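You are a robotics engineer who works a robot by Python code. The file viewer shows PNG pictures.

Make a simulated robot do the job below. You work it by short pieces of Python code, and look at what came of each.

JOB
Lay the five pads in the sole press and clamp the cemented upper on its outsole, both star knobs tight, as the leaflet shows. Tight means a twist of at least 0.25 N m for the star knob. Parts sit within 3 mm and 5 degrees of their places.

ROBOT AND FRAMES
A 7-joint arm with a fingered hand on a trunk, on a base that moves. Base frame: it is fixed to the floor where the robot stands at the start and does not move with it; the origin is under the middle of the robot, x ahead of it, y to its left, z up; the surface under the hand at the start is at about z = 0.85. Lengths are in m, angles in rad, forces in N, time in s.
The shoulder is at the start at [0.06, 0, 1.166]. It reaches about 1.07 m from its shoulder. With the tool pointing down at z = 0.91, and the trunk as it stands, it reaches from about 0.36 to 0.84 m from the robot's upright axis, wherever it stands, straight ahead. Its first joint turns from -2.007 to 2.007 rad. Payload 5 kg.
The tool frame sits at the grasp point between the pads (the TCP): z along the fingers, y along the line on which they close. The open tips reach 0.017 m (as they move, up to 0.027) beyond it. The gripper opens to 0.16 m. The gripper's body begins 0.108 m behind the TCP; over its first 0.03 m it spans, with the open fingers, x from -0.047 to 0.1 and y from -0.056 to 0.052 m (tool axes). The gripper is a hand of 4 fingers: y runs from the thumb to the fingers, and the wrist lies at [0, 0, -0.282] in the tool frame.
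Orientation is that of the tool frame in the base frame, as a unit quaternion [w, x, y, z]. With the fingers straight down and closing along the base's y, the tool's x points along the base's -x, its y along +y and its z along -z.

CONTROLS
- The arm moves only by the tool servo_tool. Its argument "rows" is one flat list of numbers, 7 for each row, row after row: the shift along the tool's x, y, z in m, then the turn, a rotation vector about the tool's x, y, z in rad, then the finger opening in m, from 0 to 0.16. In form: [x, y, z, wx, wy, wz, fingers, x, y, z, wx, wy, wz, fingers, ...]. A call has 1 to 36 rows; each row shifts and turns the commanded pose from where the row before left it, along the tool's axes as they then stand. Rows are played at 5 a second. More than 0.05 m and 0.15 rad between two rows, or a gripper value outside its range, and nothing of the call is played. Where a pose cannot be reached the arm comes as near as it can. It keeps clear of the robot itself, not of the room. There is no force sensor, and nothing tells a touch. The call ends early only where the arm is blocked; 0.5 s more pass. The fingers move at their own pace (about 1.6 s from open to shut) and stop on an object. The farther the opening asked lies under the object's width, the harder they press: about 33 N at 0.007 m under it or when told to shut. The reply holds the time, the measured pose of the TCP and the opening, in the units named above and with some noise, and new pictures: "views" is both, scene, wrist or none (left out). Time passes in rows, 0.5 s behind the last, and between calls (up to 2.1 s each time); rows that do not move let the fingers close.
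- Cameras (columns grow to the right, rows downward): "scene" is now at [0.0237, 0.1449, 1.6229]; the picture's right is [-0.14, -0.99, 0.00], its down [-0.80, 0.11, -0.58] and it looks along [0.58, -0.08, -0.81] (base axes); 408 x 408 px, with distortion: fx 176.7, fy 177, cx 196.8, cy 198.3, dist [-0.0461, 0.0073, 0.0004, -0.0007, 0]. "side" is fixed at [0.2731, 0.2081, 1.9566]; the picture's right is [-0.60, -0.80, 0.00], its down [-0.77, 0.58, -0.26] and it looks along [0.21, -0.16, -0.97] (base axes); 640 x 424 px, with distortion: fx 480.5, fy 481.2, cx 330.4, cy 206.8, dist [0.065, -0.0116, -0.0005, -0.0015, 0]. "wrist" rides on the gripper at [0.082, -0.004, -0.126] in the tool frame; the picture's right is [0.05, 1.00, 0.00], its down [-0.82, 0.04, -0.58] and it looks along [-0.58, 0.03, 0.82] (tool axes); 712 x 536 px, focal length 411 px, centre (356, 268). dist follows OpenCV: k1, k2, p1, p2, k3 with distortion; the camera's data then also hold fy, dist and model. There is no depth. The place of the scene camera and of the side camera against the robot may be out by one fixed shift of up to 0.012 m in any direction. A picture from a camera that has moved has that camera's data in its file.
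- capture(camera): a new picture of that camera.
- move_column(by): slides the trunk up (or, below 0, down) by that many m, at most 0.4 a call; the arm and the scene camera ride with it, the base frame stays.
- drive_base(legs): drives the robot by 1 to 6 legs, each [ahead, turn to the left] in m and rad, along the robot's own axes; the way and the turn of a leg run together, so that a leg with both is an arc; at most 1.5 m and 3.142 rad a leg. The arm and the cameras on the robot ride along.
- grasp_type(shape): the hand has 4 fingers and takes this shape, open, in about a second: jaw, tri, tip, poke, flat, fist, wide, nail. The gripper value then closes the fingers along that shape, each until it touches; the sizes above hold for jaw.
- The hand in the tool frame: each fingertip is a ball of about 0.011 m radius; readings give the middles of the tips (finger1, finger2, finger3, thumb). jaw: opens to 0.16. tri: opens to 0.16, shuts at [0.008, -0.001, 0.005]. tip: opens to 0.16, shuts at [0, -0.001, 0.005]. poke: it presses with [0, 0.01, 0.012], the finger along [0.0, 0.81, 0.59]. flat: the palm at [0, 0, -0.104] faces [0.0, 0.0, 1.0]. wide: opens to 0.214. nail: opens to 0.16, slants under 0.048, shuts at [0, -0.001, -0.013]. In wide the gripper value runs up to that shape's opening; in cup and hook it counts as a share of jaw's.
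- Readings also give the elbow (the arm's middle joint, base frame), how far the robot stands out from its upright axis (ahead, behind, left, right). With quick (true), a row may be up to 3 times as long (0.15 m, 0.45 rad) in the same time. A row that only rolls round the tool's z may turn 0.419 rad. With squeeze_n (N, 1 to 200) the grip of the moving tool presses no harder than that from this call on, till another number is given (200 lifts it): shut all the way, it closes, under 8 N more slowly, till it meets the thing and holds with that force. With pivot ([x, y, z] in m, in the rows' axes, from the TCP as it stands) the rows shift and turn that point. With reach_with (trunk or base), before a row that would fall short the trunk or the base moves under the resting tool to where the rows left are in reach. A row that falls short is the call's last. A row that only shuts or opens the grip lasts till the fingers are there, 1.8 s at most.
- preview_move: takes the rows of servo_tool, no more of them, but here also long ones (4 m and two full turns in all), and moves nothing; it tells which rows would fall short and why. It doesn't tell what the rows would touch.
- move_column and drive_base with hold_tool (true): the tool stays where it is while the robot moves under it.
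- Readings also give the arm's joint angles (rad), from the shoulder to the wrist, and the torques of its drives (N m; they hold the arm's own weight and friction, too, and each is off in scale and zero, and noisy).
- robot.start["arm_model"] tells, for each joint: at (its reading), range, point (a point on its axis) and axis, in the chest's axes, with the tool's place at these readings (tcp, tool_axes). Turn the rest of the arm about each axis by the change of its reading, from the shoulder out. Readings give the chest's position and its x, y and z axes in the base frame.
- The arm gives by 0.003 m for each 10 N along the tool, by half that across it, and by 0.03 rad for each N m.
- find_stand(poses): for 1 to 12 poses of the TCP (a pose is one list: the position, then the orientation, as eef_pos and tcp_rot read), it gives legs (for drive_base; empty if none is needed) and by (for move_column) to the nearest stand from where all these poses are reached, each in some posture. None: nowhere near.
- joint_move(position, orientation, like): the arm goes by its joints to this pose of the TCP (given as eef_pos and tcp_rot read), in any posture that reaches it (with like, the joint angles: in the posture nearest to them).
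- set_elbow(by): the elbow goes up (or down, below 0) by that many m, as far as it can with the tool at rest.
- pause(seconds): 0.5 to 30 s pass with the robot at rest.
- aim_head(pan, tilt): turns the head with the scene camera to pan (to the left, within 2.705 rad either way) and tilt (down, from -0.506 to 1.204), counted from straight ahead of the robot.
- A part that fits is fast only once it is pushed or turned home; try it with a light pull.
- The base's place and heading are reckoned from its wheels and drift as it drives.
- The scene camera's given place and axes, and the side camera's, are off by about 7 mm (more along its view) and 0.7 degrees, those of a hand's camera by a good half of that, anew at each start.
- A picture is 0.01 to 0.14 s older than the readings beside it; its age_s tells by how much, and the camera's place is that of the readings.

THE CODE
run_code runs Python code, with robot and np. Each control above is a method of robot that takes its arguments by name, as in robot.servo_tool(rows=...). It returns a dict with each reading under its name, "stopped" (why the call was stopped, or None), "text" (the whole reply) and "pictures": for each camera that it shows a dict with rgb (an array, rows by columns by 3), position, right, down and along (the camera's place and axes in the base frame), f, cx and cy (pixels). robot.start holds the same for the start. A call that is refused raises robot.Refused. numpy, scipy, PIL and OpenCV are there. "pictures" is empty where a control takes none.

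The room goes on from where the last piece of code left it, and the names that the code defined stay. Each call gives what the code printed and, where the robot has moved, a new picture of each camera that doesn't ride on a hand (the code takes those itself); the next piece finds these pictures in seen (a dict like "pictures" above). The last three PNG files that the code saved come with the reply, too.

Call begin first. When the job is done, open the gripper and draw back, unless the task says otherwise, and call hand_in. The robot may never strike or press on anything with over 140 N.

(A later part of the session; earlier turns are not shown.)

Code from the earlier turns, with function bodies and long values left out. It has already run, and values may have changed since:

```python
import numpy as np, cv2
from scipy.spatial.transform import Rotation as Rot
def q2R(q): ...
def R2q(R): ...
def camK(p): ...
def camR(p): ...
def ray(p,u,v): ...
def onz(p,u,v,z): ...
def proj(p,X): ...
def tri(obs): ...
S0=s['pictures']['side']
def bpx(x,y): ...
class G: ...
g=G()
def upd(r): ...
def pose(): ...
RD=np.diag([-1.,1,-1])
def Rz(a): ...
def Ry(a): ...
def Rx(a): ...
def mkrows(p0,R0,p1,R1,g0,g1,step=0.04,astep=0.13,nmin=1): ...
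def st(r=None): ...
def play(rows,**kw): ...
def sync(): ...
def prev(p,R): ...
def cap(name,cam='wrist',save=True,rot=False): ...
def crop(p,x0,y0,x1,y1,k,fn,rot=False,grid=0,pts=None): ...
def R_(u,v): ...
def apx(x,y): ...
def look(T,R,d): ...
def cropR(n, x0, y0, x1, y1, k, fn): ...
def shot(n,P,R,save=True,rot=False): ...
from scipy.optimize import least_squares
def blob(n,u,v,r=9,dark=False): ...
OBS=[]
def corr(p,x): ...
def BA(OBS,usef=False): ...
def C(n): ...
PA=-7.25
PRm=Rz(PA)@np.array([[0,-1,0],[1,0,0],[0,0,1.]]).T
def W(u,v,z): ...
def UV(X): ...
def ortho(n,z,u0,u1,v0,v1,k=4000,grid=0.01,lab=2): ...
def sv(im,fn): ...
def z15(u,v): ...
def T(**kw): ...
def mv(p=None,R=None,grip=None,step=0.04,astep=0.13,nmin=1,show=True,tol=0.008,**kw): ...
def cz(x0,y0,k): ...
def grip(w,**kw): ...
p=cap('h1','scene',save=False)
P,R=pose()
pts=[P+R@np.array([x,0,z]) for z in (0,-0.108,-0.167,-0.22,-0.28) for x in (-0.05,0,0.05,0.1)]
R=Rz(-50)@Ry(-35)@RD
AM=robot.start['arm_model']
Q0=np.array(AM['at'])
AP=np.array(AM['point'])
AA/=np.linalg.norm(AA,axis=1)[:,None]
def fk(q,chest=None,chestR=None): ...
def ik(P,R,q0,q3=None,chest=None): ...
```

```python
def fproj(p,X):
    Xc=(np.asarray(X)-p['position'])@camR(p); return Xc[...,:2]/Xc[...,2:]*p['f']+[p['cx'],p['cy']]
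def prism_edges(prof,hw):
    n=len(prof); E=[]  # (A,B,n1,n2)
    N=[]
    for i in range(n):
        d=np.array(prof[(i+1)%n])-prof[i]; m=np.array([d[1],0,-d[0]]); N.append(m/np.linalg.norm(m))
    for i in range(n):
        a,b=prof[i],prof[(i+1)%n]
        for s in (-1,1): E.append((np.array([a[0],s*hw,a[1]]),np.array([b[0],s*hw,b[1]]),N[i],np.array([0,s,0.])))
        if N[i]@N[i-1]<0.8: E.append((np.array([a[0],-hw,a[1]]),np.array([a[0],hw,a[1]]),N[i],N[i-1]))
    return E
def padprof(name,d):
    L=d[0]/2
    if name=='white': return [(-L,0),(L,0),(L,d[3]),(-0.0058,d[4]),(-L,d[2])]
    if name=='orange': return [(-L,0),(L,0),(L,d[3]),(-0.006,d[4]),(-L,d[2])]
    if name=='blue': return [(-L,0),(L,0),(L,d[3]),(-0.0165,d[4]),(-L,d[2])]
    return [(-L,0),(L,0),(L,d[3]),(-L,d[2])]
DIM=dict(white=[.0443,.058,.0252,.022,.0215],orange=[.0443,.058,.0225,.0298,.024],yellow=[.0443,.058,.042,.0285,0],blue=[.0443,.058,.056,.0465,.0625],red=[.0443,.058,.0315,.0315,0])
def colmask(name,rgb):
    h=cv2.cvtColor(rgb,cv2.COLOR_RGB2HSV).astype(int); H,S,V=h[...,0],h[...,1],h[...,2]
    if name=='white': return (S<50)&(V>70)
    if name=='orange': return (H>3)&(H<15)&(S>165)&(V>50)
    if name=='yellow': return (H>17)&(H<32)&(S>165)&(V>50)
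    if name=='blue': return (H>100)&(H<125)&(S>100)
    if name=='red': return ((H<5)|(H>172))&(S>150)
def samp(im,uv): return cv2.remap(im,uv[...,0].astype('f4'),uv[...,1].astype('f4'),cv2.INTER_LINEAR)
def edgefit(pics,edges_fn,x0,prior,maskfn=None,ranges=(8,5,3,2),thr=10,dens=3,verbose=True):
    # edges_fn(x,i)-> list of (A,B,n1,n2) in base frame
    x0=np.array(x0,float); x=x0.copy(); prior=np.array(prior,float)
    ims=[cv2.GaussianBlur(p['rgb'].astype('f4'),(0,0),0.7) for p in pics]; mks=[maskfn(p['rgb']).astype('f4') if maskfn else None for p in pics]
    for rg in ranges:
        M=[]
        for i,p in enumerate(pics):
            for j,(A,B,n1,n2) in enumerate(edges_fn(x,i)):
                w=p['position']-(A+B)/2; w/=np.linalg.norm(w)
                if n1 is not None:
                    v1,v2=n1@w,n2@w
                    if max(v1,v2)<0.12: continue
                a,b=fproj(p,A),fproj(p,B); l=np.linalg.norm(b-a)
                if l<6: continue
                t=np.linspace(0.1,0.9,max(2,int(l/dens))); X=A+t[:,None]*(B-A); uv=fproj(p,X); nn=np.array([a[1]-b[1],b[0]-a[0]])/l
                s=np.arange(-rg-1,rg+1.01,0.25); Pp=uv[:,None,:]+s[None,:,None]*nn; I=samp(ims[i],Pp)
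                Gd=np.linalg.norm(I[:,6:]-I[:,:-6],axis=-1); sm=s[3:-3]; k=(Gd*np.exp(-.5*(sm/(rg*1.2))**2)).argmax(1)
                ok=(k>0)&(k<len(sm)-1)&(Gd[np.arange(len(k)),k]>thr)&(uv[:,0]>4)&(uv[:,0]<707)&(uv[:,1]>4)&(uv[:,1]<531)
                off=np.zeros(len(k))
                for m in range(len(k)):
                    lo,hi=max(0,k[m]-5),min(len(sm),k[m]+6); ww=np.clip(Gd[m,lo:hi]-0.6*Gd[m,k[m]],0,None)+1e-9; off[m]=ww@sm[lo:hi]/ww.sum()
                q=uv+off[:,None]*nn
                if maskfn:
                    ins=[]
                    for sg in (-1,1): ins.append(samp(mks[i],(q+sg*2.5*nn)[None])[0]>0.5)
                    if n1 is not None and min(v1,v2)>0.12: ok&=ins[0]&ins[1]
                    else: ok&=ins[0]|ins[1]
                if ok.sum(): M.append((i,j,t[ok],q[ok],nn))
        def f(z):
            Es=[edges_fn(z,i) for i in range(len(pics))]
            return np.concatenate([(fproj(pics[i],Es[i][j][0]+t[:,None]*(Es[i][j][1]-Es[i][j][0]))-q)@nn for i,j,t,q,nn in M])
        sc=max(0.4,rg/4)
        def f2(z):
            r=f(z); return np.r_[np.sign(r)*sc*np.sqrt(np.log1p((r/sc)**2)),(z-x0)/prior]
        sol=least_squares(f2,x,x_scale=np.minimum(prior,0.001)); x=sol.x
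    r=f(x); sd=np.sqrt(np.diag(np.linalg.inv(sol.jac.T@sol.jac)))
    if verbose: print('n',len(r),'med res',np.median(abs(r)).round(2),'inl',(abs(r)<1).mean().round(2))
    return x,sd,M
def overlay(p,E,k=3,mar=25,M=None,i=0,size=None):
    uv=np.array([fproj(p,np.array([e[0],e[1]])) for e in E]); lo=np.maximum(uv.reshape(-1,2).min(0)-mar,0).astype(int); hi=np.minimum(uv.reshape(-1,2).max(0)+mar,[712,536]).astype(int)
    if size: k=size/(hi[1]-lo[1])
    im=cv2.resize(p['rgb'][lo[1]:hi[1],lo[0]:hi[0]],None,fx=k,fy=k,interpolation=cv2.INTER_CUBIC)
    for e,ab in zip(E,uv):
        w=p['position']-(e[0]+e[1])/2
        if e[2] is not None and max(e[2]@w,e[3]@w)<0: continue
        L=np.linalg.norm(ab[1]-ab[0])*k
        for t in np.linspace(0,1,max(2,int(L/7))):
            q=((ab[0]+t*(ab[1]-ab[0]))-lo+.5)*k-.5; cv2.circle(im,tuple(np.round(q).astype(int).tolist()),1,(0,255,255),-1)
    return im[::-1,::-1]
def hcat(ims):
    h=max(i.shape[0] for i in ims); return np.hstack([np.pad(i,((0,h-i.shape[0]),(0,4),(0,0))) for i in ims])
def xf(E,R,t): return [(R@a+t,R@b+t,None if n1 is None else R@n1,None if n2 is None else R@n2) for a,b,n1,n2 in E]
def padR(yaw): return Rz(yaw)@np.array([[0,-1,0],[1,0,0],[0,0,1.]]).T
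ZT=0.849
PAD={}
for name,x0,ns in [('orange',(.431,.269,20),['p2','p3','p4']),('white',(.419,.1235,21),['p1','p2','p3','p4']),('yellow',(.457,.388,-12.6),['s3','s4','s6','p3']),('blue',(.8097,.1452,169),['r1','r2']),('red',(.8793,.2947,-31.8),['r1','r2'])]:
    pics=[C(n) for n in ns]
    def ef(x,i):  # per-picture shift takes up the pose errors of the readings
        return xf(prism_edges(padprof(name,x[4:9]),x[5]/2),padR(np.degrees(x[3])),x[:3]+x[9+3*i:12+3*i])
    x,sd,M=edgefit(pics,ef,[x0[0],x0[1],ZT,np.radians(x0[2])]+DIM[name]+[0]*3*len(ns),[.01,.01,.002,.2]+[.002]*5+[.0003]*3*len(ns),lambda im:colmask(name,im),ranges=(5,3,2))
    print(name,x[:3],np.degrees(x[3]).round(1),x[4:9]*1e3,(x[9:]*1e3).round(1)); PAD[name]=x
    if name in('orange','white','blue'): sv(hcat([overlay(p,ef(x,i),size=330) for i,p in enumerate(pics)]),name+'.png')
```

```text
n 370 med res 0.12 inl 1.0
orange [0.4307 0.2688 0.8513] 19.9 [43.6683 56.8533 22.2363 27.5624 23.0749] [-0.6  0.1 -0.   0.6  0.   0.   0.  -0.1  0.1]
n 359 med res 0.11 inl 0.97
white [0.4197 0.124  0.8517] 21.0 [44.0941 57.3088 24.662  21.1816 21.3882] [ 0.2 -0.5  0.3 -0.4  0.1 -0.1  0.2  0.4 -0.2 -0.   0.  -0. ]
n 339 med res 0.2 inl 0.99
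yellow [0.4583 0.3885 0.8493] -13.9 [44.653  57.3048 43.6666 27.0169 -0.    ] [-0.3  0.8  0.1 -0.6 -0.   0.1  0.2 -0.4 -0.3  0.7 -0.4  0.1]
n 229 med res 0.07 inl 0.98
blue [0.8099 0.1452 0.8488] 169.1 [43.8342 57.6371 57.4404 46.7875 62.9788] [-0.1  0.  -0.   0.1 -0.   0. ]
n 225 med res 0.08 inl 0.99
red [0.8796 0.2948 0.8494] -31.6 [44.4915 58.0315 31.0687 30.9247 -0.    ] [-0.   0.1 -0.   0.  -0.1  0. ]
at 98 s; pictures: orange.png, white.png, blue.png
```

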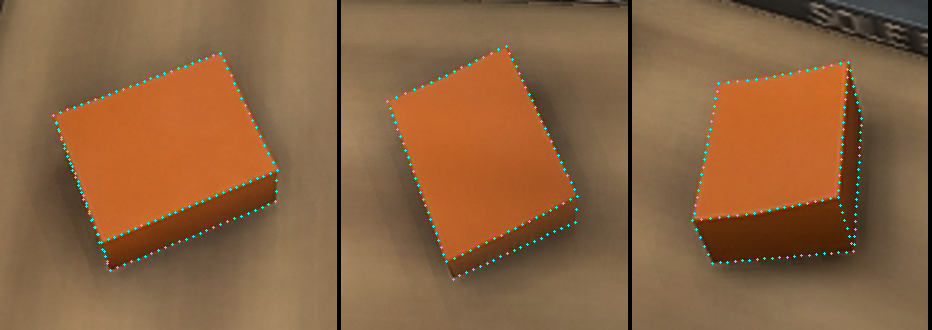

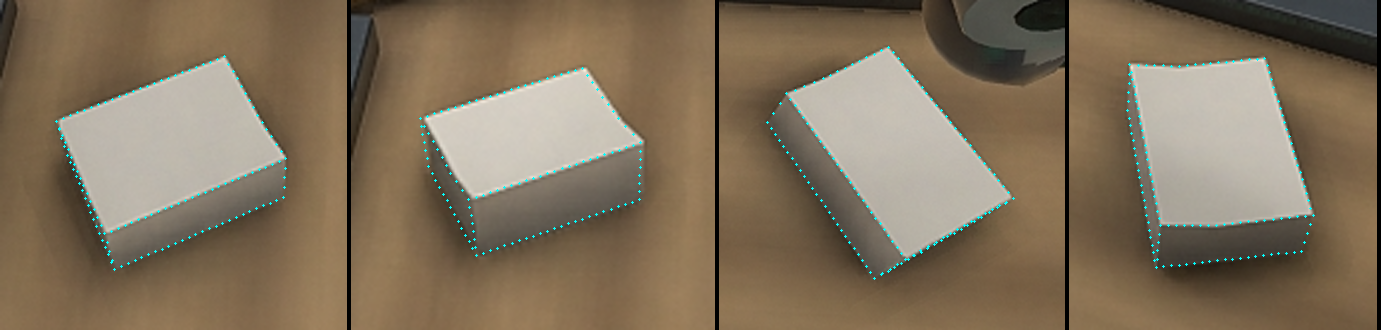

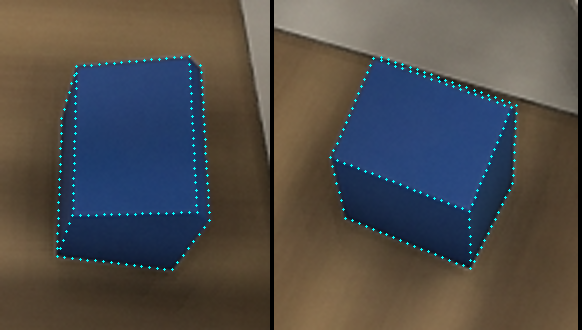

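```python
OBS2=list(OBS)
for n,d in {'p1':dict(D=(359,358),G=(303,78)),'p2':dict(D=(390,205)),'p3':dict(A=(223,400),E=(513,203),F=(584,205))}.items():
    for k,uv in d.items(): OBS2.append((n,k,*blob(n,*z15(*uv),r=11)))
for k,uv in dict(D=(501,281),C=(512,225),E=(351,138),F=(389,146)).items(): OBS2.append(('p4',k,*blob('p4',*R_(*uv))))
for name,ns in [('orange',['p2','p3','p4']),('white',['p1','p2','p3','p4']),('blue',['r1','r2']),('red',['r1','r2'])]:
    x=PAD[name]; pr=padprof(name,x[4:9])
    for i,n in enumerate(ns):
        for j,(a,s) in enumerate([(pr[2],1),(pr[-1],-1)]):
            X=padR(np.degrees(x[3]))@np.array([a[0],s*x[5]/2,a[1]])+x[:3]+x[9+3*i:12+3*i]; OBS2.append((n,name+str(j),*fproj(C(n),X)))
def BA2(OBS):
    keys=sorted({o[1] for o in OBS if sum(q[1]==o[1] for q in OBS)>1}); O=[o for o in OBS if o[1] in keys]; ns=sorted({o[0] for o in O})
    X0=[tri([(g.pics[n],u,v) for n,k,u,v in O if k==kk])[0] for kk in keys]; m=6+6*len(ns)
    def f(z):
        X=z[m:].reshape(-1,3); Cc={n:corr(g.pics[n],z[:6]+z[6+6*i:12+6*i]) for i,n in enumerate(ns)}
        return np.r_[np.concatenate([fproj(Cc[n],X[keys.index(k)])-[u,v] for n,k,u,v in O])/0.3,z[:3]/0.004,z[3:6]/0.007,z[6:m]/np.tile([.0006]*3+[.001]*3,len(ns))]
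    s=least_squares(f,np.r_[np.zeros(m),np.ravel(X0)],x_scale=0.001); print('rms px',0.3*np.sqrt(np.mean(s.fun[:2*len(O)]**2)),'x',s.x[:6],'sd',np.sqrt(np.diag(np.linalg.inv(s.jac.T@s.jac)))[:6])
    for i,n in enumerate(ns): print(n,(camR(g.pics[n])@s.x[6+6*i:9+6*i]*1e3).round(1),(camR(g.pics[n])@s.x[9+6*i:12+6*i]*1e3).round(1))
    return s.x[:6],dict(zip(keys,s.x[m:].reshape(-1,3)))
XC2,PT2=BA2(OBS2)
for k,v in PT2.items(): print(k,v,UV(v))
mv([0.48,-0.05,1.28],Rz(-50)@RD,step=0.045)
def jm(P,R,like):
    r=upd(robot.joint_move(position=[float(a) for a in P],orientation=R2q(R),like=[float(a) for a in like])); g.cp,g.cR=np.array(P,float),R; st(); return r
P=[0.45,0.1,1.26];R=Rz(-70)@RD
q,e=ik(np.array(P),R,[0,0.1,0.2,1.8,-0.6,1.6,-0.5],0.2); print(q,e)
jm(P,R,q)
```

```text
rms px 0.1420512389413773 x [-0.0015  0.0037 -0.0001  0.0029  0.0023  0.0029] sd [0.0003 0.0008 0.0015 0.0007 0.0009 0.0014]
l1 [ 1.1 -0.2 -0.7] [-0.5  1.6 -0.3]
p1 [-0.2  0.5 -0.4] [ 0.3  0.1 -0.3]
p2 [0.5 0.4 0.1] [ 0.3 -0.5  0.2]
p3 [-0.5  0.3  0.5] [-0.1 -0.1  1.3]
p4 [ 0.   0.1 -0.2] [ 0.2  0.2 -0.1]
r1 [ 0.1 -0.   0.1] [-0.1 -0.1  0.1]
r2 [-0.1  0.  -0.1] [ 0.1  0.1 -0.1]
s1 [-0.6  0.1  0.5] [ 0.5  0.6 -0.4]
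s2 [ 0.7 -0.3  0.5] [ 0.1 -1.3  0.3]
s3 [-0.2 -0.8  0.1] [-1.8 -0.8 -0.2]
s4 [-0.2 -0.3 -1. ] [ 0.3 -0.6  0.4]
s5 [-0.1 -0.1 -0. ] [-0.4  0.2 -0.5]
s6 [-0.6  0.3  0.6] [ 1.   0.2 -0.3]
A [0.5306 0.4027 0.8685] [-0.1742 -0.0381  0.8685]
B [0.6059 0.393  0.8687] [-0.1742  0.0378  0.8687]
C [0.5621 0.05   0.8686] [0.1716 0.0377 0.8686]
D [0.4868 0.0598 0.8685] [ 0.1714 -0.0383  0.8685]
E [0.6947 0.2429 0.8584] [-0.0364  0.1449  0.8584]
F [0.6885 0.1933 0.8583] [0.0136 0.1449 0.8583]
G [ 0.5651 -0.2598  0.8597] [0.4786 0.0797 0.8597]
I [0.6134 0.5329 0.8578] [-0.3139  0.0276  0.8578]
J [0.4195 0.5576 0.8576] [-0.314  -0.1679  0.8576]
PL [0.5659 0.3769 1.0968] [-0.1531  0.0002  1.0968]
PR [0.5265 0.0699 1.0971] [ 0.1563 -0.0002  1.0971]
bL [0.7084 0.3733 1.0175] [-0.1676  0.142   1.0175]
bR [0.6723 0.0659 1.0135] [0.142  0.1449 1.0135]
blue0 [0.7859 0.172  0.8948] [0.0224 0.2443 0.8948]
blue1 [0.8343 0.1178 0.9056] [0.07   0.2991 0.9056]
orange0 [0.4653 0.2583 0.8785] [-0.0228 -0.0847  0.8785]
orange1 [0.3966 0.2801 0.8731] [-0.0358 -0.1555  0.8731]
red0 [0.8929 0.2608 0.88  ] [-0.0792  0.3392  0.88  ]
red1 [0.8667 0.3293 0.8802] [-0.1439  0.3046  0.8802]
white0 [0.4545 0.1137 0.8724] [ 0.122  -0.0771  0.8724]
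white1 [0.3849 0.1344 0.8758] [ 0.1103 -0.1487  0.8758]
t 99.9 pos [ 0.4776 -0.0507  1.2799] err(mm) [-2.4 -0.7 -0.1] rot err(deg) [-0.4  0.2 -0.1] gap 0.0744 stop None 
  q [-1.62, 0.138, -1.859, 1.681, -0.443, 1.813, -1.517] tau [0.06, -1.02, -0.61, -10.64, 0.0, 0.02, 0.06] elb [0.0974, 0.0437, 1.5514] chestz 1.1664
[-0.0392 -0.0842  0.2     1.7878 -0.5123  1.7262 -0.642 ] 1.3051194080550377e-14
t 104.9 pos [0.4493 0.1003 1.2602] err(mm) [-0.7  0.3  0.2] rot err(deg) [0.2 0.1 0.2] gap 0.0744 stop None 
  q [-0.145, -0.082, 0.096, 1.785, -0.518, 1.73, -0.646] tau [-0.4, -14.67, 0.9, -10.64, 0.04, -0.08, 0.01] elb [0.0667, 0.0067, 1.5534] chestz 1.1665
at 105 s; pictures: scene, side
```

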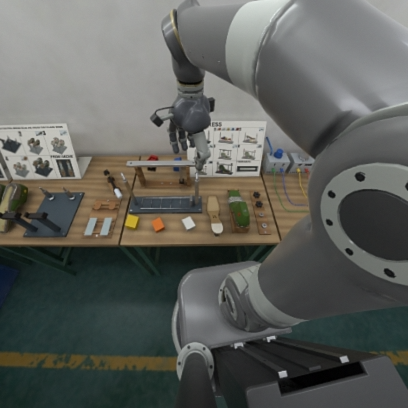

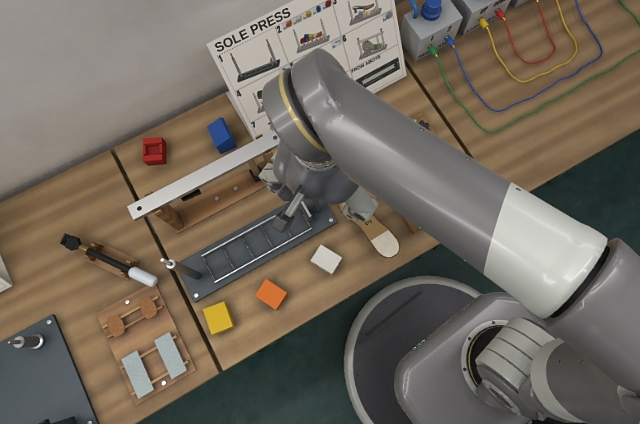

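```python
XC=XC2; PT=PT2; ZT=0.8505; ZB=0.8665
for k in DIM: DIM[k]=[.0445,.058]+list(PAD[k][6:9]*(.058/PAD[k][5]))
print(DIM)
def nudge(dp=(0,0,0),dR=None,step=0.02,nmin=1,**kw):
    return mv(g.cp+np.array(dp),g.cR if dR is None else dR@g.cR,step=step,nmin=nmin,show=False,**kw)
def fine(P,R,n=3,tol=0.0005,rtol=0.15,show=True):
    P=np.array(P,float)
    for i in range(n):
        p,Rm=pose(); e=P-p; er=Rot.from_matrix(R@Rm.T)
        if np.abs(e).max()<tol and np.degrees(er.magnitude())<rtol*1.5: break
        nudge(e*0.9,Rot.from_rotvec(er.as_rotvec()*0.8).as_matrix(),tol=0.012)
    p,Rm=pose()
    if show: print('fine err',((p-P)*1e3).round(1),np.degrees(Rot.from_matrix(Rm@R.T).as_rotvec()).round(2),'cmd-off',((g.cp-P)*1e3).round(1),'n',i)
def fitpad(name,n,t0,R0,prior=(.005,.005,.001,.01,.01,.1),ranges=(8,5,3,2),fn=None):
    p=C(n); E0=prism_edges(padprof(name,DIM[name]),DIM[name][1]/2)
    ef=lambda x,i: xf(E0,Rot.from_rotvec(x[3:6]).as_matrix()@R0,x[:3])
    x,sd,M=edgefit([p],ef,list(t0)+[0,0,0],prior,lambda im:colmask(name,im),ranges=ranges)
    Rr=Rot.from_rotvec(x[3:6]).as_matrix()@R0
    print(name,'at',x[:3],'UV',(UV(x[:3])*1e3).round(1),'euler',Rot.from_matrix(Rr@padR(0).T).as_euler('zyx',degrees=True).round(2),'sd',(sd*1e3).round(1))
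    if fn: sv(overlay(p,ef(x,0),k=2,mar=70),fn)
    return x[:3],Rr
name='orange'; c=PAD[name][:3].copy(); c[2]=ZT; yaw=np.degrees(PAD[name][3])
R=Rz(yaw-90)@RD
P=c+R[:,0]*0.012
mv([0.42,0.24,1.2],R,grip=0.078,show=False)
mv([P[0],P[1],0.94],R); fine([P[0],P[1],0.94],R)
cap('o1',save=False); t,Rr=fitpad(name,'o1',c,padR(yaw),fn='a.png')
```

```text
{'white': [0.0445, 0.058, np.float64(0.024959502772010467), np.float64(0.021437113524579502), np.float64(0.02164616833581466)], 'orange': [0.0445, 0.058, np.float64(0.022684834910071935), np.float64(0.02811832953199655), np.float64(0.023540356976388878)], 'yellow': [0.0445, 0.058, np.float64(0.04419634010067207), np.float64(0.02734469902494235), np.float64(-4.931709085311731e-23)], 'blue': [0.0445, 0.058, np.float64(0.05780207017664985), np.float64(0.0470820795669051), np.float64(0.06337538904461774)], 'red': [0.0445, 0.058, np.float64(0.031051869244526697), np.float64(0.030907918765876185), np.float64(-4.9294269086581905e-23)]}
t 108.1 pos [0.4273 0.2803 0.9433] err(mm) [0.6 0.2 3.3] rot err(deg) [-0.1 -0.1 -0.2] gap 0.0773 stop None 
  q [-0.339, 0.419, 0.363, 2.07, -0.443, 0.805, 0.3] tau [-0.17, -22.34, 3.6, -7.0, 0.07, -0.19, 0.06] elb [0.236, 0.0751, 1.5034] chestz 1.1661
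fine err [ 0.1  0.5 -0.7] [-0.12  0.23  0.04] cmd-off [-0.7 -0.6 -1.4] n 2
n 173 med res 0.12 inl 1.0
orange at [0.4305 0.2684 0.848 ] UV [ -28.5 -120.4  848. ] euler [19.9  -0.16 -0.31] sd [0.2 0.2 0.3 5.3 8.2 4.2]
at 110 s; pictures: scene, side, a.png
```

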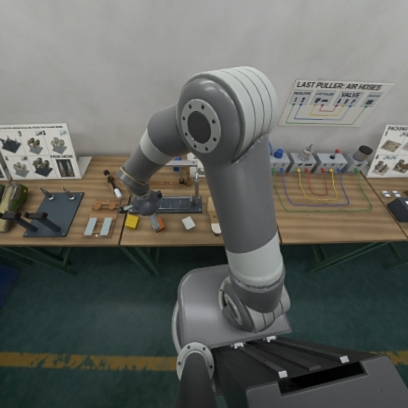

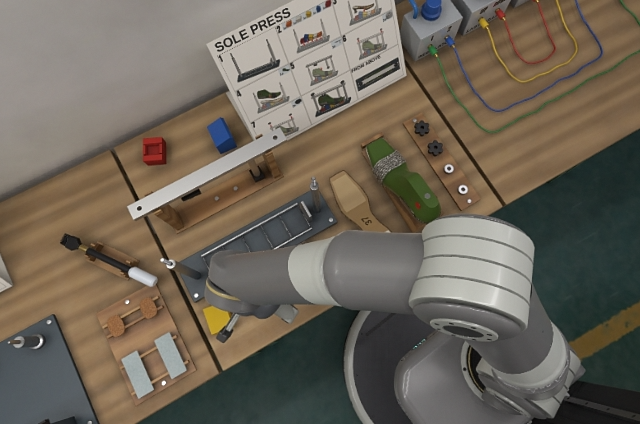

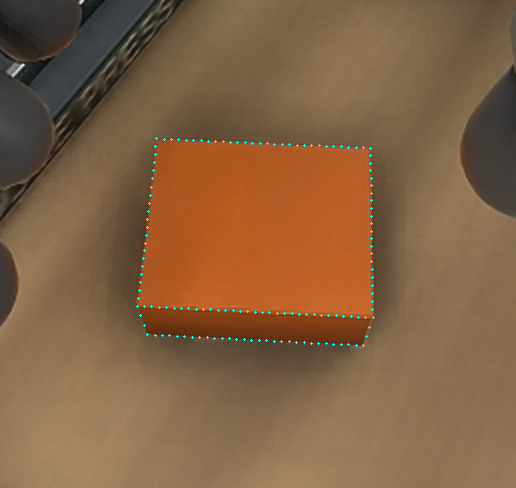

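```python
ZT=0.8495
P=np.array([t[0],t[1],0.871])+R[:,0]*0.012+R[:,1]*0.001
nudge([P[0]-pose()[0][0],P[1]-pose()[0][1],0.885-pose()[0][2]],step=0.015)
fine([P[0],P[1],0.885],R,n=2)
nudge([0,0,-0.014],step=0.005); fine(P,R,n=2); st()
cap('o2',save=False); t,Rr=fitpad(name,'o2',t,Rr)
grip(0.054,squeeze_n=15); upd(robot.pause(seconds=0.5)); st(); print(g.r['fingertips'])
cap('o3',save=False); t,Rr=fitpad(name,'o3',t,Rr)
P1,R1=pose(); tin,Rin=R1.T@(t-P1),R1.T@Rr
nudge([0,0,0.03],step=0.01); upd(robot.pause(seconds=0.5)); st()
cap('o4',rot=True); P1,R1=pose(); t,Rr=fitpad(name,'o4',P1+R1@tin,R1@Rin,prior=(.003,.003,.003,.05,.05,.05),fn='a.png')
print(tin,R1.T@(t-P1))
```

```text
fine err [-0.5  0.8 -1.3] [-0.04 -0.25  0.04] cmd-off [ 0.6  0.5 -0.9] n 1
fine err [0.  1.2 0.7] [0.38 0.15 0.04] cmd-off [1.3 0.5 0.2] n 1
t 114.7 pos [0.4274 0.2813 0.8717] err(mm) [-1.3  0.8  0.5] rot err(deg) [ 0.2  0.2 -0.1] gap 0.0773 stop None 
  q [-0.384, 0.567, 0.305, 2.08, -0.466, 0.62, 0.403] tau [-0.47, -24.99, 3.53, -5.97, 0.03, -0.03, 0.07] elb [0.2759, 0.0985, 1.4731] chestz 1.1661
n 235 med res 0.12 inl 1.0
orange at [0.4326 0.2691 0.849 ] UV [ -29.3 -118.4  849. ] euler [19.83 -0.22 -0.84] sd [0.1 0.1 0.2 3.6 6.4 3.8]
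gap 0.0525 [[0.0304, 0.0325, 0.0041], [-0.0004, 0.0388, 0.0059], [-0.03, 0.0382, 0.0061], [-0.0005, -0.0377, 0.0041]]
t 116.7 pos [0.4291 0.2808 0.8704] err(mm) [ 0.4  0.3 -0.8] rot err(deg) [ 0.2  0.2 -0.1] gap 0.0537 stop None 
  q [-0.384, 0.567, 0.304, 2.08, -0.466, 0.618, 0.403] tau [-0.44, -24.97, 3.45, -5.43, 0.05, -0.08, 0.08] elb [0.2759, 0.0985, 1.4731] chestz 1.1661
[[0.0293, 0.0348, 0.0057], [-0.0003, 0.0391, 0.007], [-0.03, 0.0382, 0.0061], [0.0003, -0.0397, 0.0039]]
n 234 med res 0.11 inl 1.0
orange at [0.4357 0.269  0.8488] UV [ -29.7 -115.4  848.8] euler [18.33 -0.07 -0.92] sd [0.1 0.1 0.2 3.5 6.3 3.7]
t 118.3 pos [0.4264 0.2817 0.9017] err(mm) [-2.3  1.2  0.5] rot err(deg) [ 0.2  0.2 -0.1] gap 0.0536 stop None 
  q [-0.361, 0.503, 0.332, 2.082, -0.449, 0.691, 0.356] tau [-0.18, -23.89, 3.52, -6.57, 0.0, -0.1, 0.05] elb [0.2595, 0.0925, 1.4865] chestz 1.1661
n 234 med res 0.11 inl 1.0
orange at [0.4328 0.2703 0.8777] UV [ -30.6 -118.4  877.7] euler [18.11  1.09  1.6 ] sd [0.2 0.1 0.2 3.7 7.6 4.5]
[-0.0135  0.0022  0.0215] [-0.0131  0.0021  0.0239]
at 118 s; pictures: scene, side, o4.png, a.png
```

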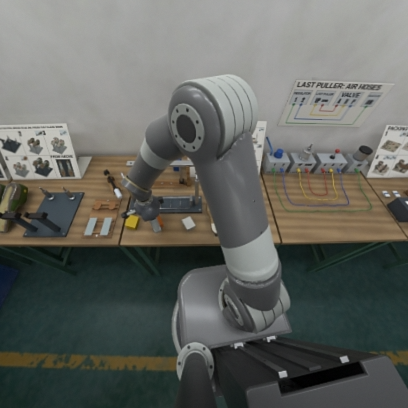

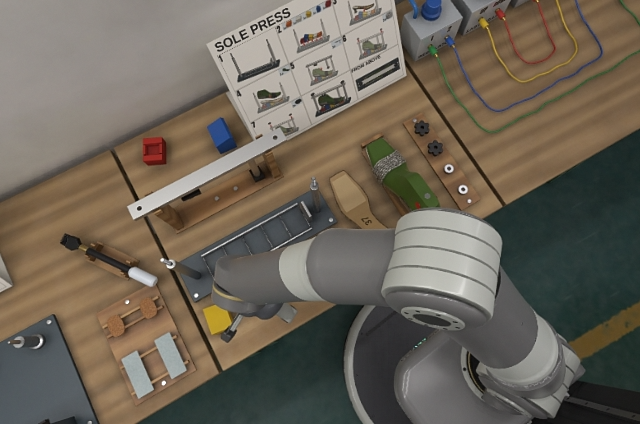

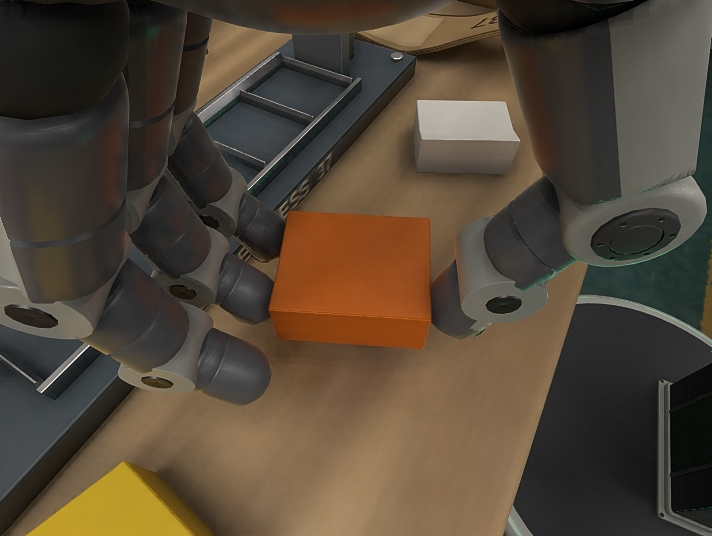

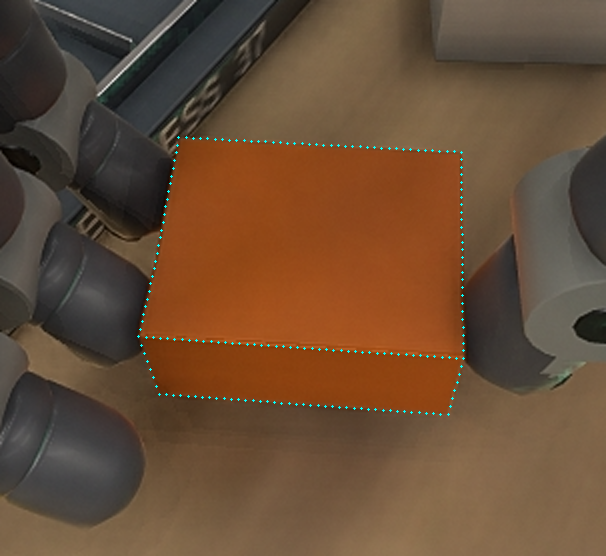

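```python
L=[]
for i in range(8):
    r=play([[0,0,0,0,0,0,g.grip]]) if i<5 else upd(robot.pause(seconds=0.5)); p=cap('t',save=False)
    f=fk(r['joint angles'])
    print(r['time_s'],r['eef_pos'],r['tcp_rot'],'fk',f[0],r['elbow'],'scr',np.round(blob('t',*R_(396,57)),2),'cam-tcp',p['position']-r['eef_pos'])
print(g.cp)
```

```text
118.5 [0.4264, 0.2817, 0.9017] [-0.003, 0.574, 0.819, 0.002] fk [0.428  0.2801 0.902 ] [0.2595, 0.0925, 1.4865] scr [314.45 479.45] cam-tcp [-0.0291  0.0746  0.1271]
118.8 [0.4264, 0.2817, 0.9017] [-0.003, 0.574, 0.819, 0.002] fk [0.428  0.2801 0.902 ] [0.2595, 0.0925, 1.4865] scr [314.47 479.43] cam-tcp [-0.0292  0.0746  0.1271]
119.1 [0.4264, 0.2817, 0.9017] [-0.003, 0.574, 0.819, 0.002] fk [0.428  0.2801 0.902 ] [0.2595, 0.0925, 1.4865] scr [314.43 479.41] cam-tcp [-0.0292  0.0746  0.1271]
119.4 [0.4264, 0.2817, 0.9017] [-0.003, 0.574, 0.819, 0.002] fk [0.428  0.2801 0.902 ] [0.2595, 0.0925, 1.4865] scr [314.5  479.43] cam-tcp [-0.0292  0.0746  0.1272]
119.7 [0.4264, 0.2817, 0.9017] [-0.003, 0.574, 0.819, 0.002] fk [0.428  0.2801 0.902 ] [0.2595, 0.0925, 1.4865] scr [314.47 479.44] cam-tcp [-0.0292  0.0746  0.1272]
120.2 [0.4264, 0.2817, 0.9017] [-0.003, 0.574, 0.819, 0.002] fk [0.428  0.2801 0.902 ] [0.2595, 0.0925, 1.4865] scr [314.45 479.41] cam-tcp [-0.0292  0.0746  0.1272]
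120.7 [0.4264, 0.2817, 0.9017] [-0.003, 0.574, 0.819, 0.002] fk [0.428  0.2801 0.902 ] [0.2595, 0.0925, 1.4865] scr [314.46 479.42] cam-tcp [-0.0292  0.0746  0.1271]
121.2 [0.4264, 0.2817, 0.9017] [-0.003, 0.574, 0.819, 0.002] fk [0.428  0.2801 0.902 ] [0.2595, 0.0925, 1.4865] scr [314.48 479.44] cam-tcp [-0.0292  0.0746  0.1271]
[0.4287 0.2805 0.9012]
at 121 s; pictures: scene, side
```

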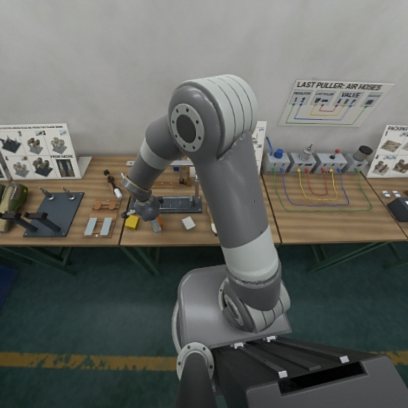

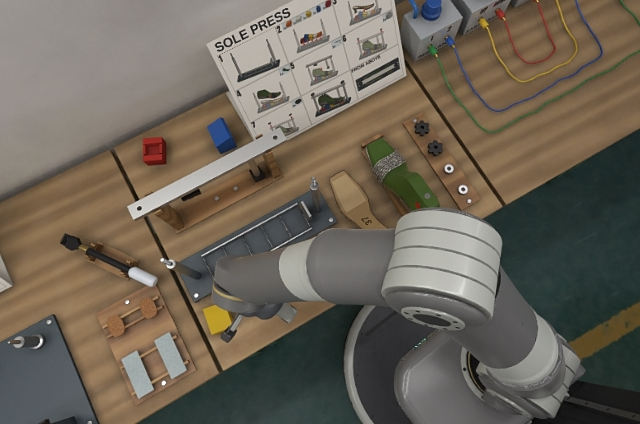

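```python
A=[];B=[]
for n,p in g.pics.items():
    if 'dist' in p: continue
    tp,tR=p['tcp']; A.append(tR.T@(p['position']-tp)); B.append(Rot.from_matrix(tR.T@camR(p)))
A=np.array(A); MR=Rot.concatenate(B).mean(); print(A.mean(0),A.std(0),np.std([(MR.inv()*b).as_rotvec() for b in B],0))
MP=A.mean(0); MRm=MR.as_matrix()
def toolpose(n):
    p=g.pics[n]; U,_,Vt=np.linalg.svd(camR(p)); R=U@Vt@MRm.T; return p['position']-R@MP,R
_cap=cap
def cap(name,cam='wrist',save=False,rot=True):
    p=_cap(name,cam,save,rot and cam=='wrist'); p['q']=g.r['joint angles']; p['cmd']=(g.cp.copy(),g.cR.copy()); p['fk']=fk(p['q'])[:2]; return p
cap('o4'); P1,R1=toolpose('o4'); print(P1,g.cp,g.pics['o4']['fk'][0])
tin,Rin=R1.T@(t-P1),R1.T@Rr; print(tin)
BAY=dict(red=-0.1003,blue=-0.0508,yellow=-0.0013,white=0.0482,orange=0.0977)
def tool_for(tw,Rw): 
    R=Rw@Rin.T; return tw-R@tin,R
Pt,Rt=tool_for(W(BAY['orange'],0,ZB),padR(PA)); print(Pt,UV(Pt),Rt[:,2])
nudge([0,0,0.05])
mv(W(0.04,-0.03,0.96),Rt,step=0.025)
mv(Pt+[0,0,0.07],Rt,step=0.015)
mv(Pt+[0,0,0.03],Rt,step=0.01); upd(robot.pause(seconds=0.5))
cap('o5',save=True); print(toolpose('o5')[0],g.cp,g.pics['o5']['fk'][0])
```

```text
[ 0.0811 -0.0037 -0.1266] [0.0011 0.0011 0.0007] [0.0015 0.0018 0.001 ]
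[0.4278 0.2825 0.9014] [0.4287 0.2805 0.9012] [0.428  0.2801 0.902 ]
[-0.0134  0.0005  0.0236]
[0.5347 0.142  0.8898] [ 0.0838 -0.0011  0.8898] [ 0.0056 -0.0234 -0.9997]
t 123.8 pos [0.5105 0.1876 0.9602] err(mm) [-1.1 -1.5  0.2] rot err(deg) [ 0.2  0.2 -0.1] gap 0.0544 stop None 
  q [-0.222, 0.426, 0.216, 1.976, -0.389, 0.887, 0.398] tau [-0.66, -24.77, 2.34, -7.66, -0.11, -0.18, 0.05] elb [0.248, 0.0499, 1.4991] chestz 1.1661
t 125.0 pos [0.5335 0.1419 0.9601] err(mm) [-1.2 -0.1  0.3] rot err(deg) [0.2 0.1 0.1] gap 0.0544 stop None 
  q [-0.136, 0.436, 0.197, 1.958, -0.384, 0.89, 0.284] tau [-0.49, -24.44, 2.65, -8.11, -0.01, -0.2, 0.06] elb [0.2584, 0.0357, 1.5014] chestz 1.1661
t 126.1 pos [0.5342 0.1429 0.9194] err(mm) [-0.5  0.9 -0.4] rot err(deg) [0.  0.1 0.1] gap 0.0544 stop None 
  q [-0.152, 0.511, 0.18, 1.969, -0.38, 0.789, 0.337] tau [-0.09, -26.14, 2.68, -7.08, -0.01, -0.24, 0.06] elb [0.2792, 0.0407, 1.4839] chestz 1.1661
[0.5341 0.1432 0.9191] [0.5347 0.142  0.9198] [0.5347 0.1421 0.9204]
at 127 s; pictures: scene, side, o5.png
```

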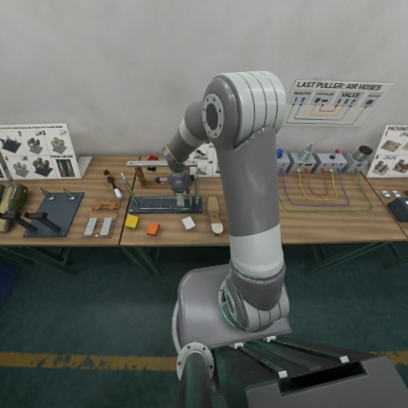

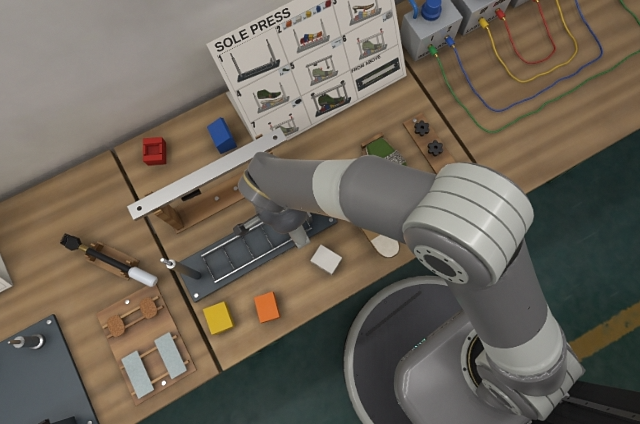

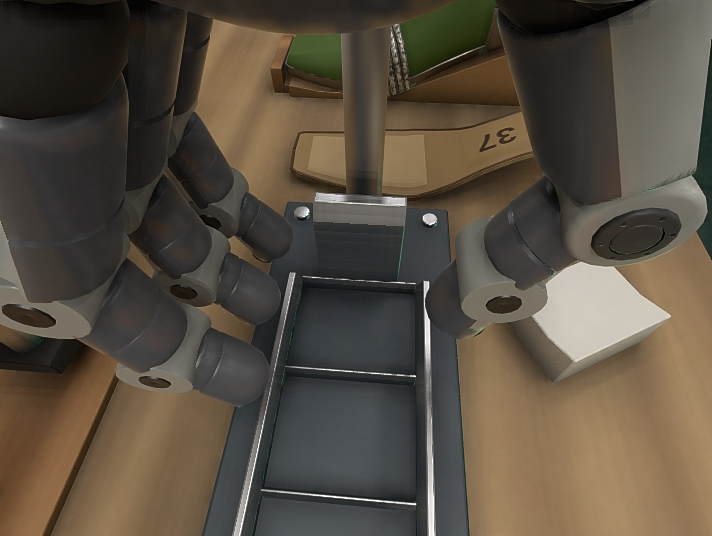

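```python
def ridge(p,A,B,rg=4,n=15):
    im=cv2.GaussianBlur(p['rgb'].astype('f4').mean(-1),(0,0),0.7); t=np.linspace(0,1,n); uv=fproj(p,A+t[:,None]*(B-A)); d=uv[-1]-uv[0]; nn=np.array([-d[1],d[0]])/np.linalg.norm(d)
    s=np.arange(-rg-2,rg+2.01,.25); I=samp(im,uv[:,None]+s[None,:,None]*nn); Rr=I[:,8:-8]-np.maximum(I[:,:-16],I[:,16:]); k=Rr.argmax(1); ok=(Rr.max(1)>12)&(uv[:,0]>3)&(uv[:,0]<708)&(uv[:,1]>3)&(uv[:,1]<532)
    off=s[8:-8][k]
    if ok.sum()>=5: ok&=abs(off-np.median(off[ok]))<1.2
    if ok.sum()<5: return None
    return t[ok],(uv+off[:,None]*nn)[ok],nn
ns=['o5','p1','p2','p3','p4','s4','s6','s2','s3','s5']
DU=-0.125+0.0495*np.arange(6)
obs=[]
for i,n in enumerate(ns):
    p=C(n)
    for j in range(6):
        m=ridge(p,W(DU[j],-.024,.8745),W(DU[j],.024,.8745))
        if m: obs.append((i,j)+m)
sob=[(ns.index(n),k,u,v) for n,k,u,v in OBS2 if n in ns and k in 'ABCDEF']+[(0,'C',*blob('o5',*R_(302,212),r=13)),(0,'D',*blob('o5',*R_(429,219),r=13))]
SK='ABCDEF'
def f(z):
    Cc=[corr(g.pics[n],XC+z[21+6*i:27+6*i]) for i,n in enumerate(ns)]; S=z[3:21].reshape(6,3)
    r=[((fproj(Cc[i],W(z[0]+z[1]*j,-.024,z[2])+t[:,None]*PRm[:,1]*.048)-q)@nn)/0.8 for i,j,t,q,nn in obs]
    r+=[(fproj(Cc[i],S[SK.index(k)])-[u,v])/0.3 for i,k,u,v in sob]
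    return np.r_[np.concatenate(r),z[21:]/np.tile([.0007]*3+[.001]*3,len(ns))]
sol=least_squares(f,np.r_[-.125,.0495,.8745,np.ravel([PT[k] for k in SK]),np.zeros(6*len(ns))],x_scale=.001,loss='soft_l1')
print(sol.x[:3],np.median(abs(sol.fun)),[UV(v) for v in sol.x[3:21].reshape(6,3)],sol.x[21:27],[(ns[o[0]],o[1]) for o in obs])
sv(np.vstack([ortho('o5',z,0.0,0.2,-0.06,0.06,k=5000) for z in (0.8665,0.8765)]),'a.png')
```

```text
[-0.1236  0.0489  0.8738] 0.24852055689938318 [array([-0.174 , -0.0381,  0.8683]), array([-0.1739,  0.0378,  0.8685]), array([0.1719, 0.0375, 0.8683]), array([ 0.1717, -0.0383,  0.8683]), array([-0.0361,  0.1448,  0.8582]), array([0.0139, 0.1448, 0.8581])] [ 0.0003  0.0004 -0.0003 -0.0001  0.0002 -0.0001] [('o5', 3), ('o5', 4), ('o5', 5), ('p1', 2), ('p1', 3), ('p1', 4), ('p1', 5), ('p2', 0), ('p2', 1), ('p2', 2), ('p2', 3), ('p2', 4), ('p2', 5), ('p3', 0), ('p3', 1), ('p3', 2), ('p3', 3), ('p3', 4), ('p3', 5), ('p4', 4), ('s4', 0), ('s4', 1), ('s4', 2), ('s4', 3), ('s4', 4), ('s4', 5), ('s6', 0), ('s6', 1), ('s6', 2), ('s6', 3), ('s6', 4), ('s6', 5), ('s2', 0), ('s2', 1), ('s2', 2), ('s2', 3), ('s2', 4), ('s2', 5), ('s3', 0), ('s3', 1), ('s3', 2), ('s3', 3), ('s3', 4), ('s3', 5), ('s5', 0), ('s5', 1), ('s5', 2), ('s5', 3), ('s5', 4), ('s5', 5)]
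at 127 s; pictures: a.png
```

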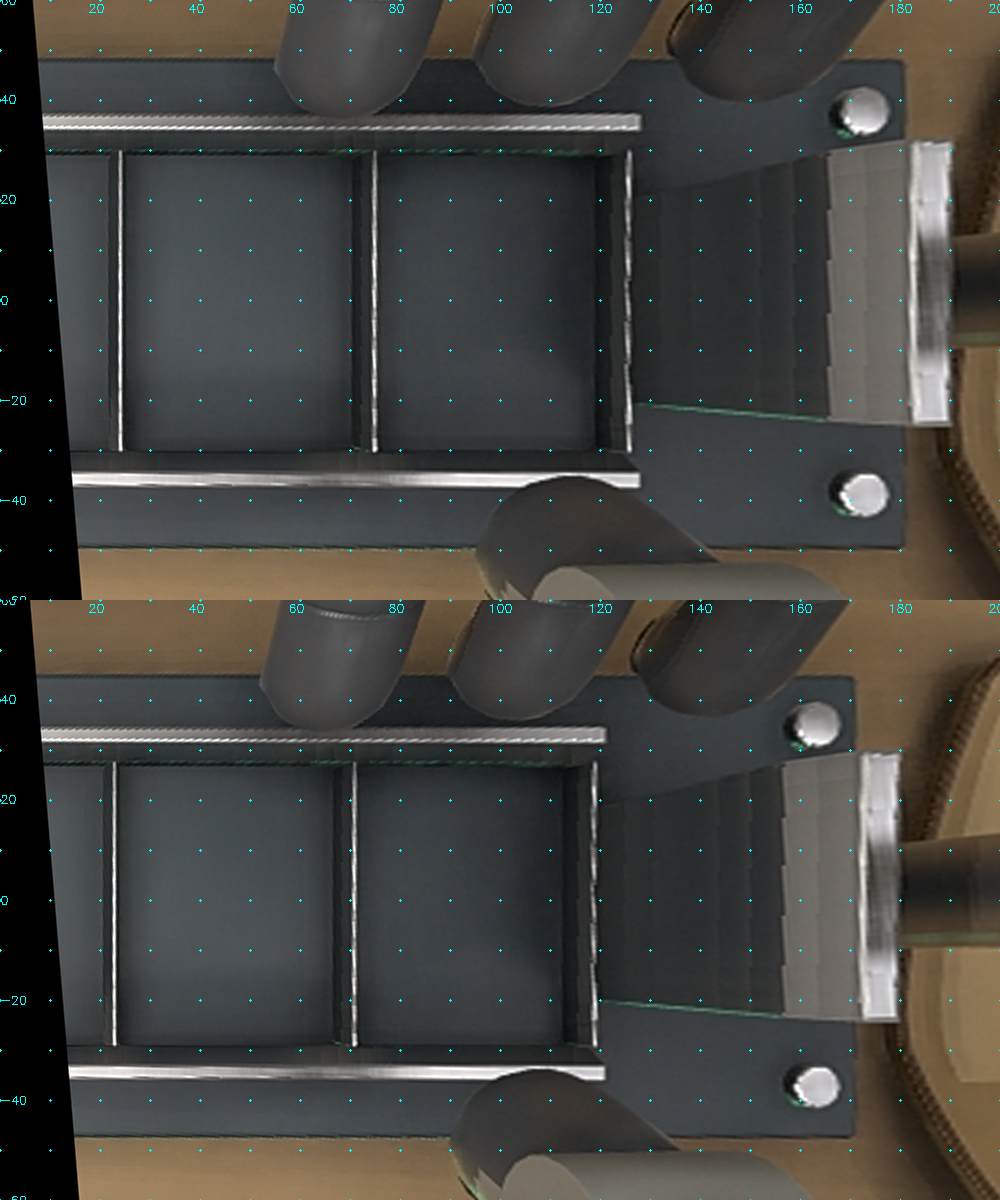

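```python
DU=-0.1236+0.0489*np.arange(6); ZD=0.8738; ZB=0.866; VC=-0.0003
BAY=dict(zip(['red','blue','yellow','white','orange'],(DU[1:]+DU[:-1])/2))
SCR={k:v for k,v in zip(SK,sol.x[3:21].reshape(6,3))}
sd_=dict(seen['side'])
print(onz(sd_,266,307,0.875),onz(S0,271,294,0.875),PAD['orange'][:3])
mv(g.cp+[0,0,0.05],step=0.02,grip=0.078,show=False)
mv(W(0.02,-0.03,0.98),show=False)
mv([0.415,0.27,0.97],Rz(-97)@RD); upd(robot.pause(seconds=0.5))
cap('o6',save=True)
```

```text
[0.4083 0.2835 0.875 ] [0.4248 0.2587 0.875 ] [0.4307 0.2688 0.8513]
t 129.7 pos [0.4154 0.2688 0.9684] err(mm) [ 0.4 -1.2 -1.6] rot err(deg) [-0.  -0.3  0.1] gap 0.0774 stop None 
  q [-0.417, 0.323, 0.265, 2.114, -0.351, 0.833, 0.67] tau [-0.19, -21.16, 2.64, -7.58, 0.02, -0.02, 0.02] elb [0.198, 0.0734, 1.5234] chestz 1.1661
at 130 s; pictures: scene, side, o6.png
```

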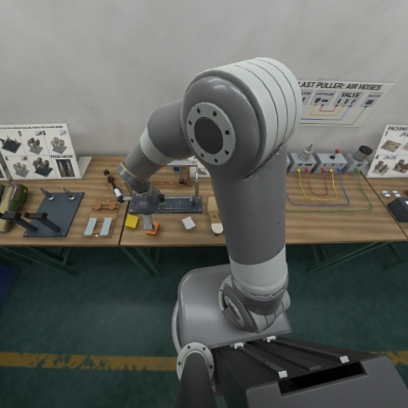

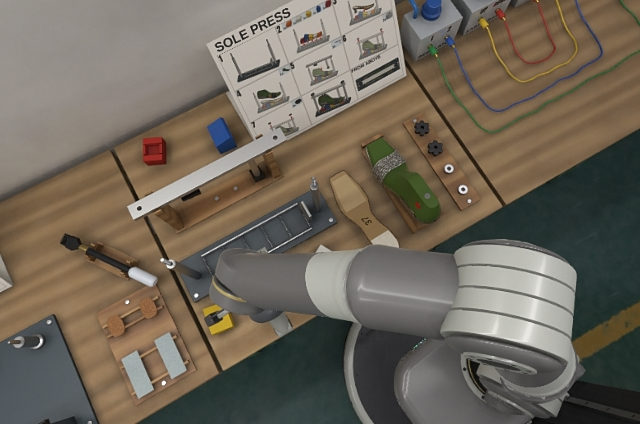

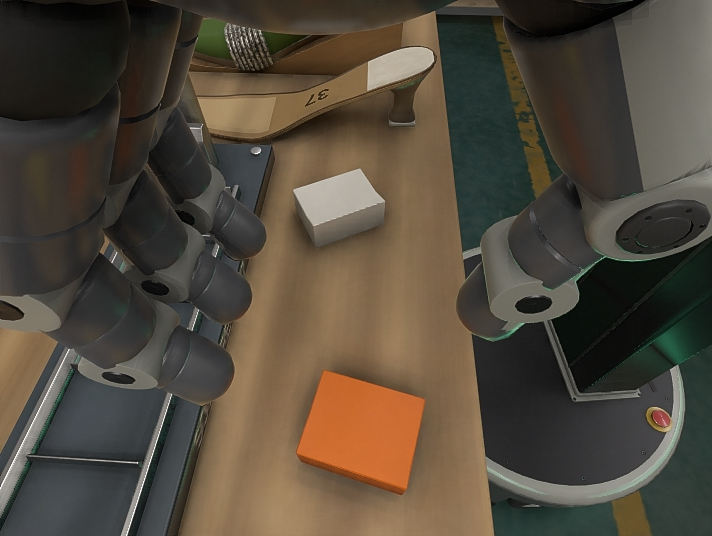

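```python
def rough(n,pts,z):
    X=np.array([onz(C(n),*R_(*uv),z) for uv in pts]); d=(X[0]-X[1]+X[3]-X[2]); return X.mean(0),np.degrees(np.arctan2(d[1],d[0])),X
c,yaw,X=rough('o6',[(325,371),(425,400),(405,490),(297,455)],0.875); print(c,yaw)
R=Rz(yaw-90)@RD
mv([c[0]+R[0,0]*.05,c[1]+R[1,0]*.05,0.96],R); upd(robot.pause(seconds=0.5)); cap('o7')
def fitfree(name,ns,c,yaw,d,fn='a.png',pr=.004):
    pics=[C(n) for n in ns]
    def ef(x,i): return xf(prism_edges(padprof(name,x[4:9]),x[5]/2),padR(np.degrees(x[3])),x[:3]+x[9+3*i:12+3*i])
    x,sd,M=edgefit(pics,ef,[c[0],c[1],ZT,np.radians(yaw)]+list(d)+[0]*3*len(ns),[.01,.01,.001,.2,.0003,.0003]+[pr]*3+[.0005]*3*len(ns),lambda im:colmask(name,im),ranges=(8,5,3,2))
    print(name,x[:3],np.degrees(x[3]).round(1),x[4:9]*1e3,(x[9:]*1e3).round(1)); sv(hcat([overlay(p,ef(x,i),size=330) for i,p in enumerate(pics)]),fn); return x
x=fitfree('orange',['o6','o7'],c,yaw,[.0445,.058,.025,.025,.0235])
```

```text
[0.4135 0.2934 0.875 ] -20.379154603550607
t 131.1 pos [0.4312 0.3404 0.9611] err(mm) [0.3 0.1 1.1] rot err(deg) [-0.2  0.   0.3] gap 0.0774 stop None 
  q [-0.538, 0.461, 0.244, 1.923, -0.396, 0.908, 0.983] tau [-0.03, -25.36, 3.23, -7.68, 0.05, -0.17, -0.01] elb [0.234, 0.1143, 1.4945] chestz 1.1662
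n 316 med res 0.1 inl 1.0
orange [0.4138 0.2923 0.8492] -20.5 [44.4063 57.7607 22.4752 27.5125 22.1316] [ 0.1  0.4 -0.2 -0.1 -0.4  0.1]
at 132 s; pictures: scene, side, a.png
```

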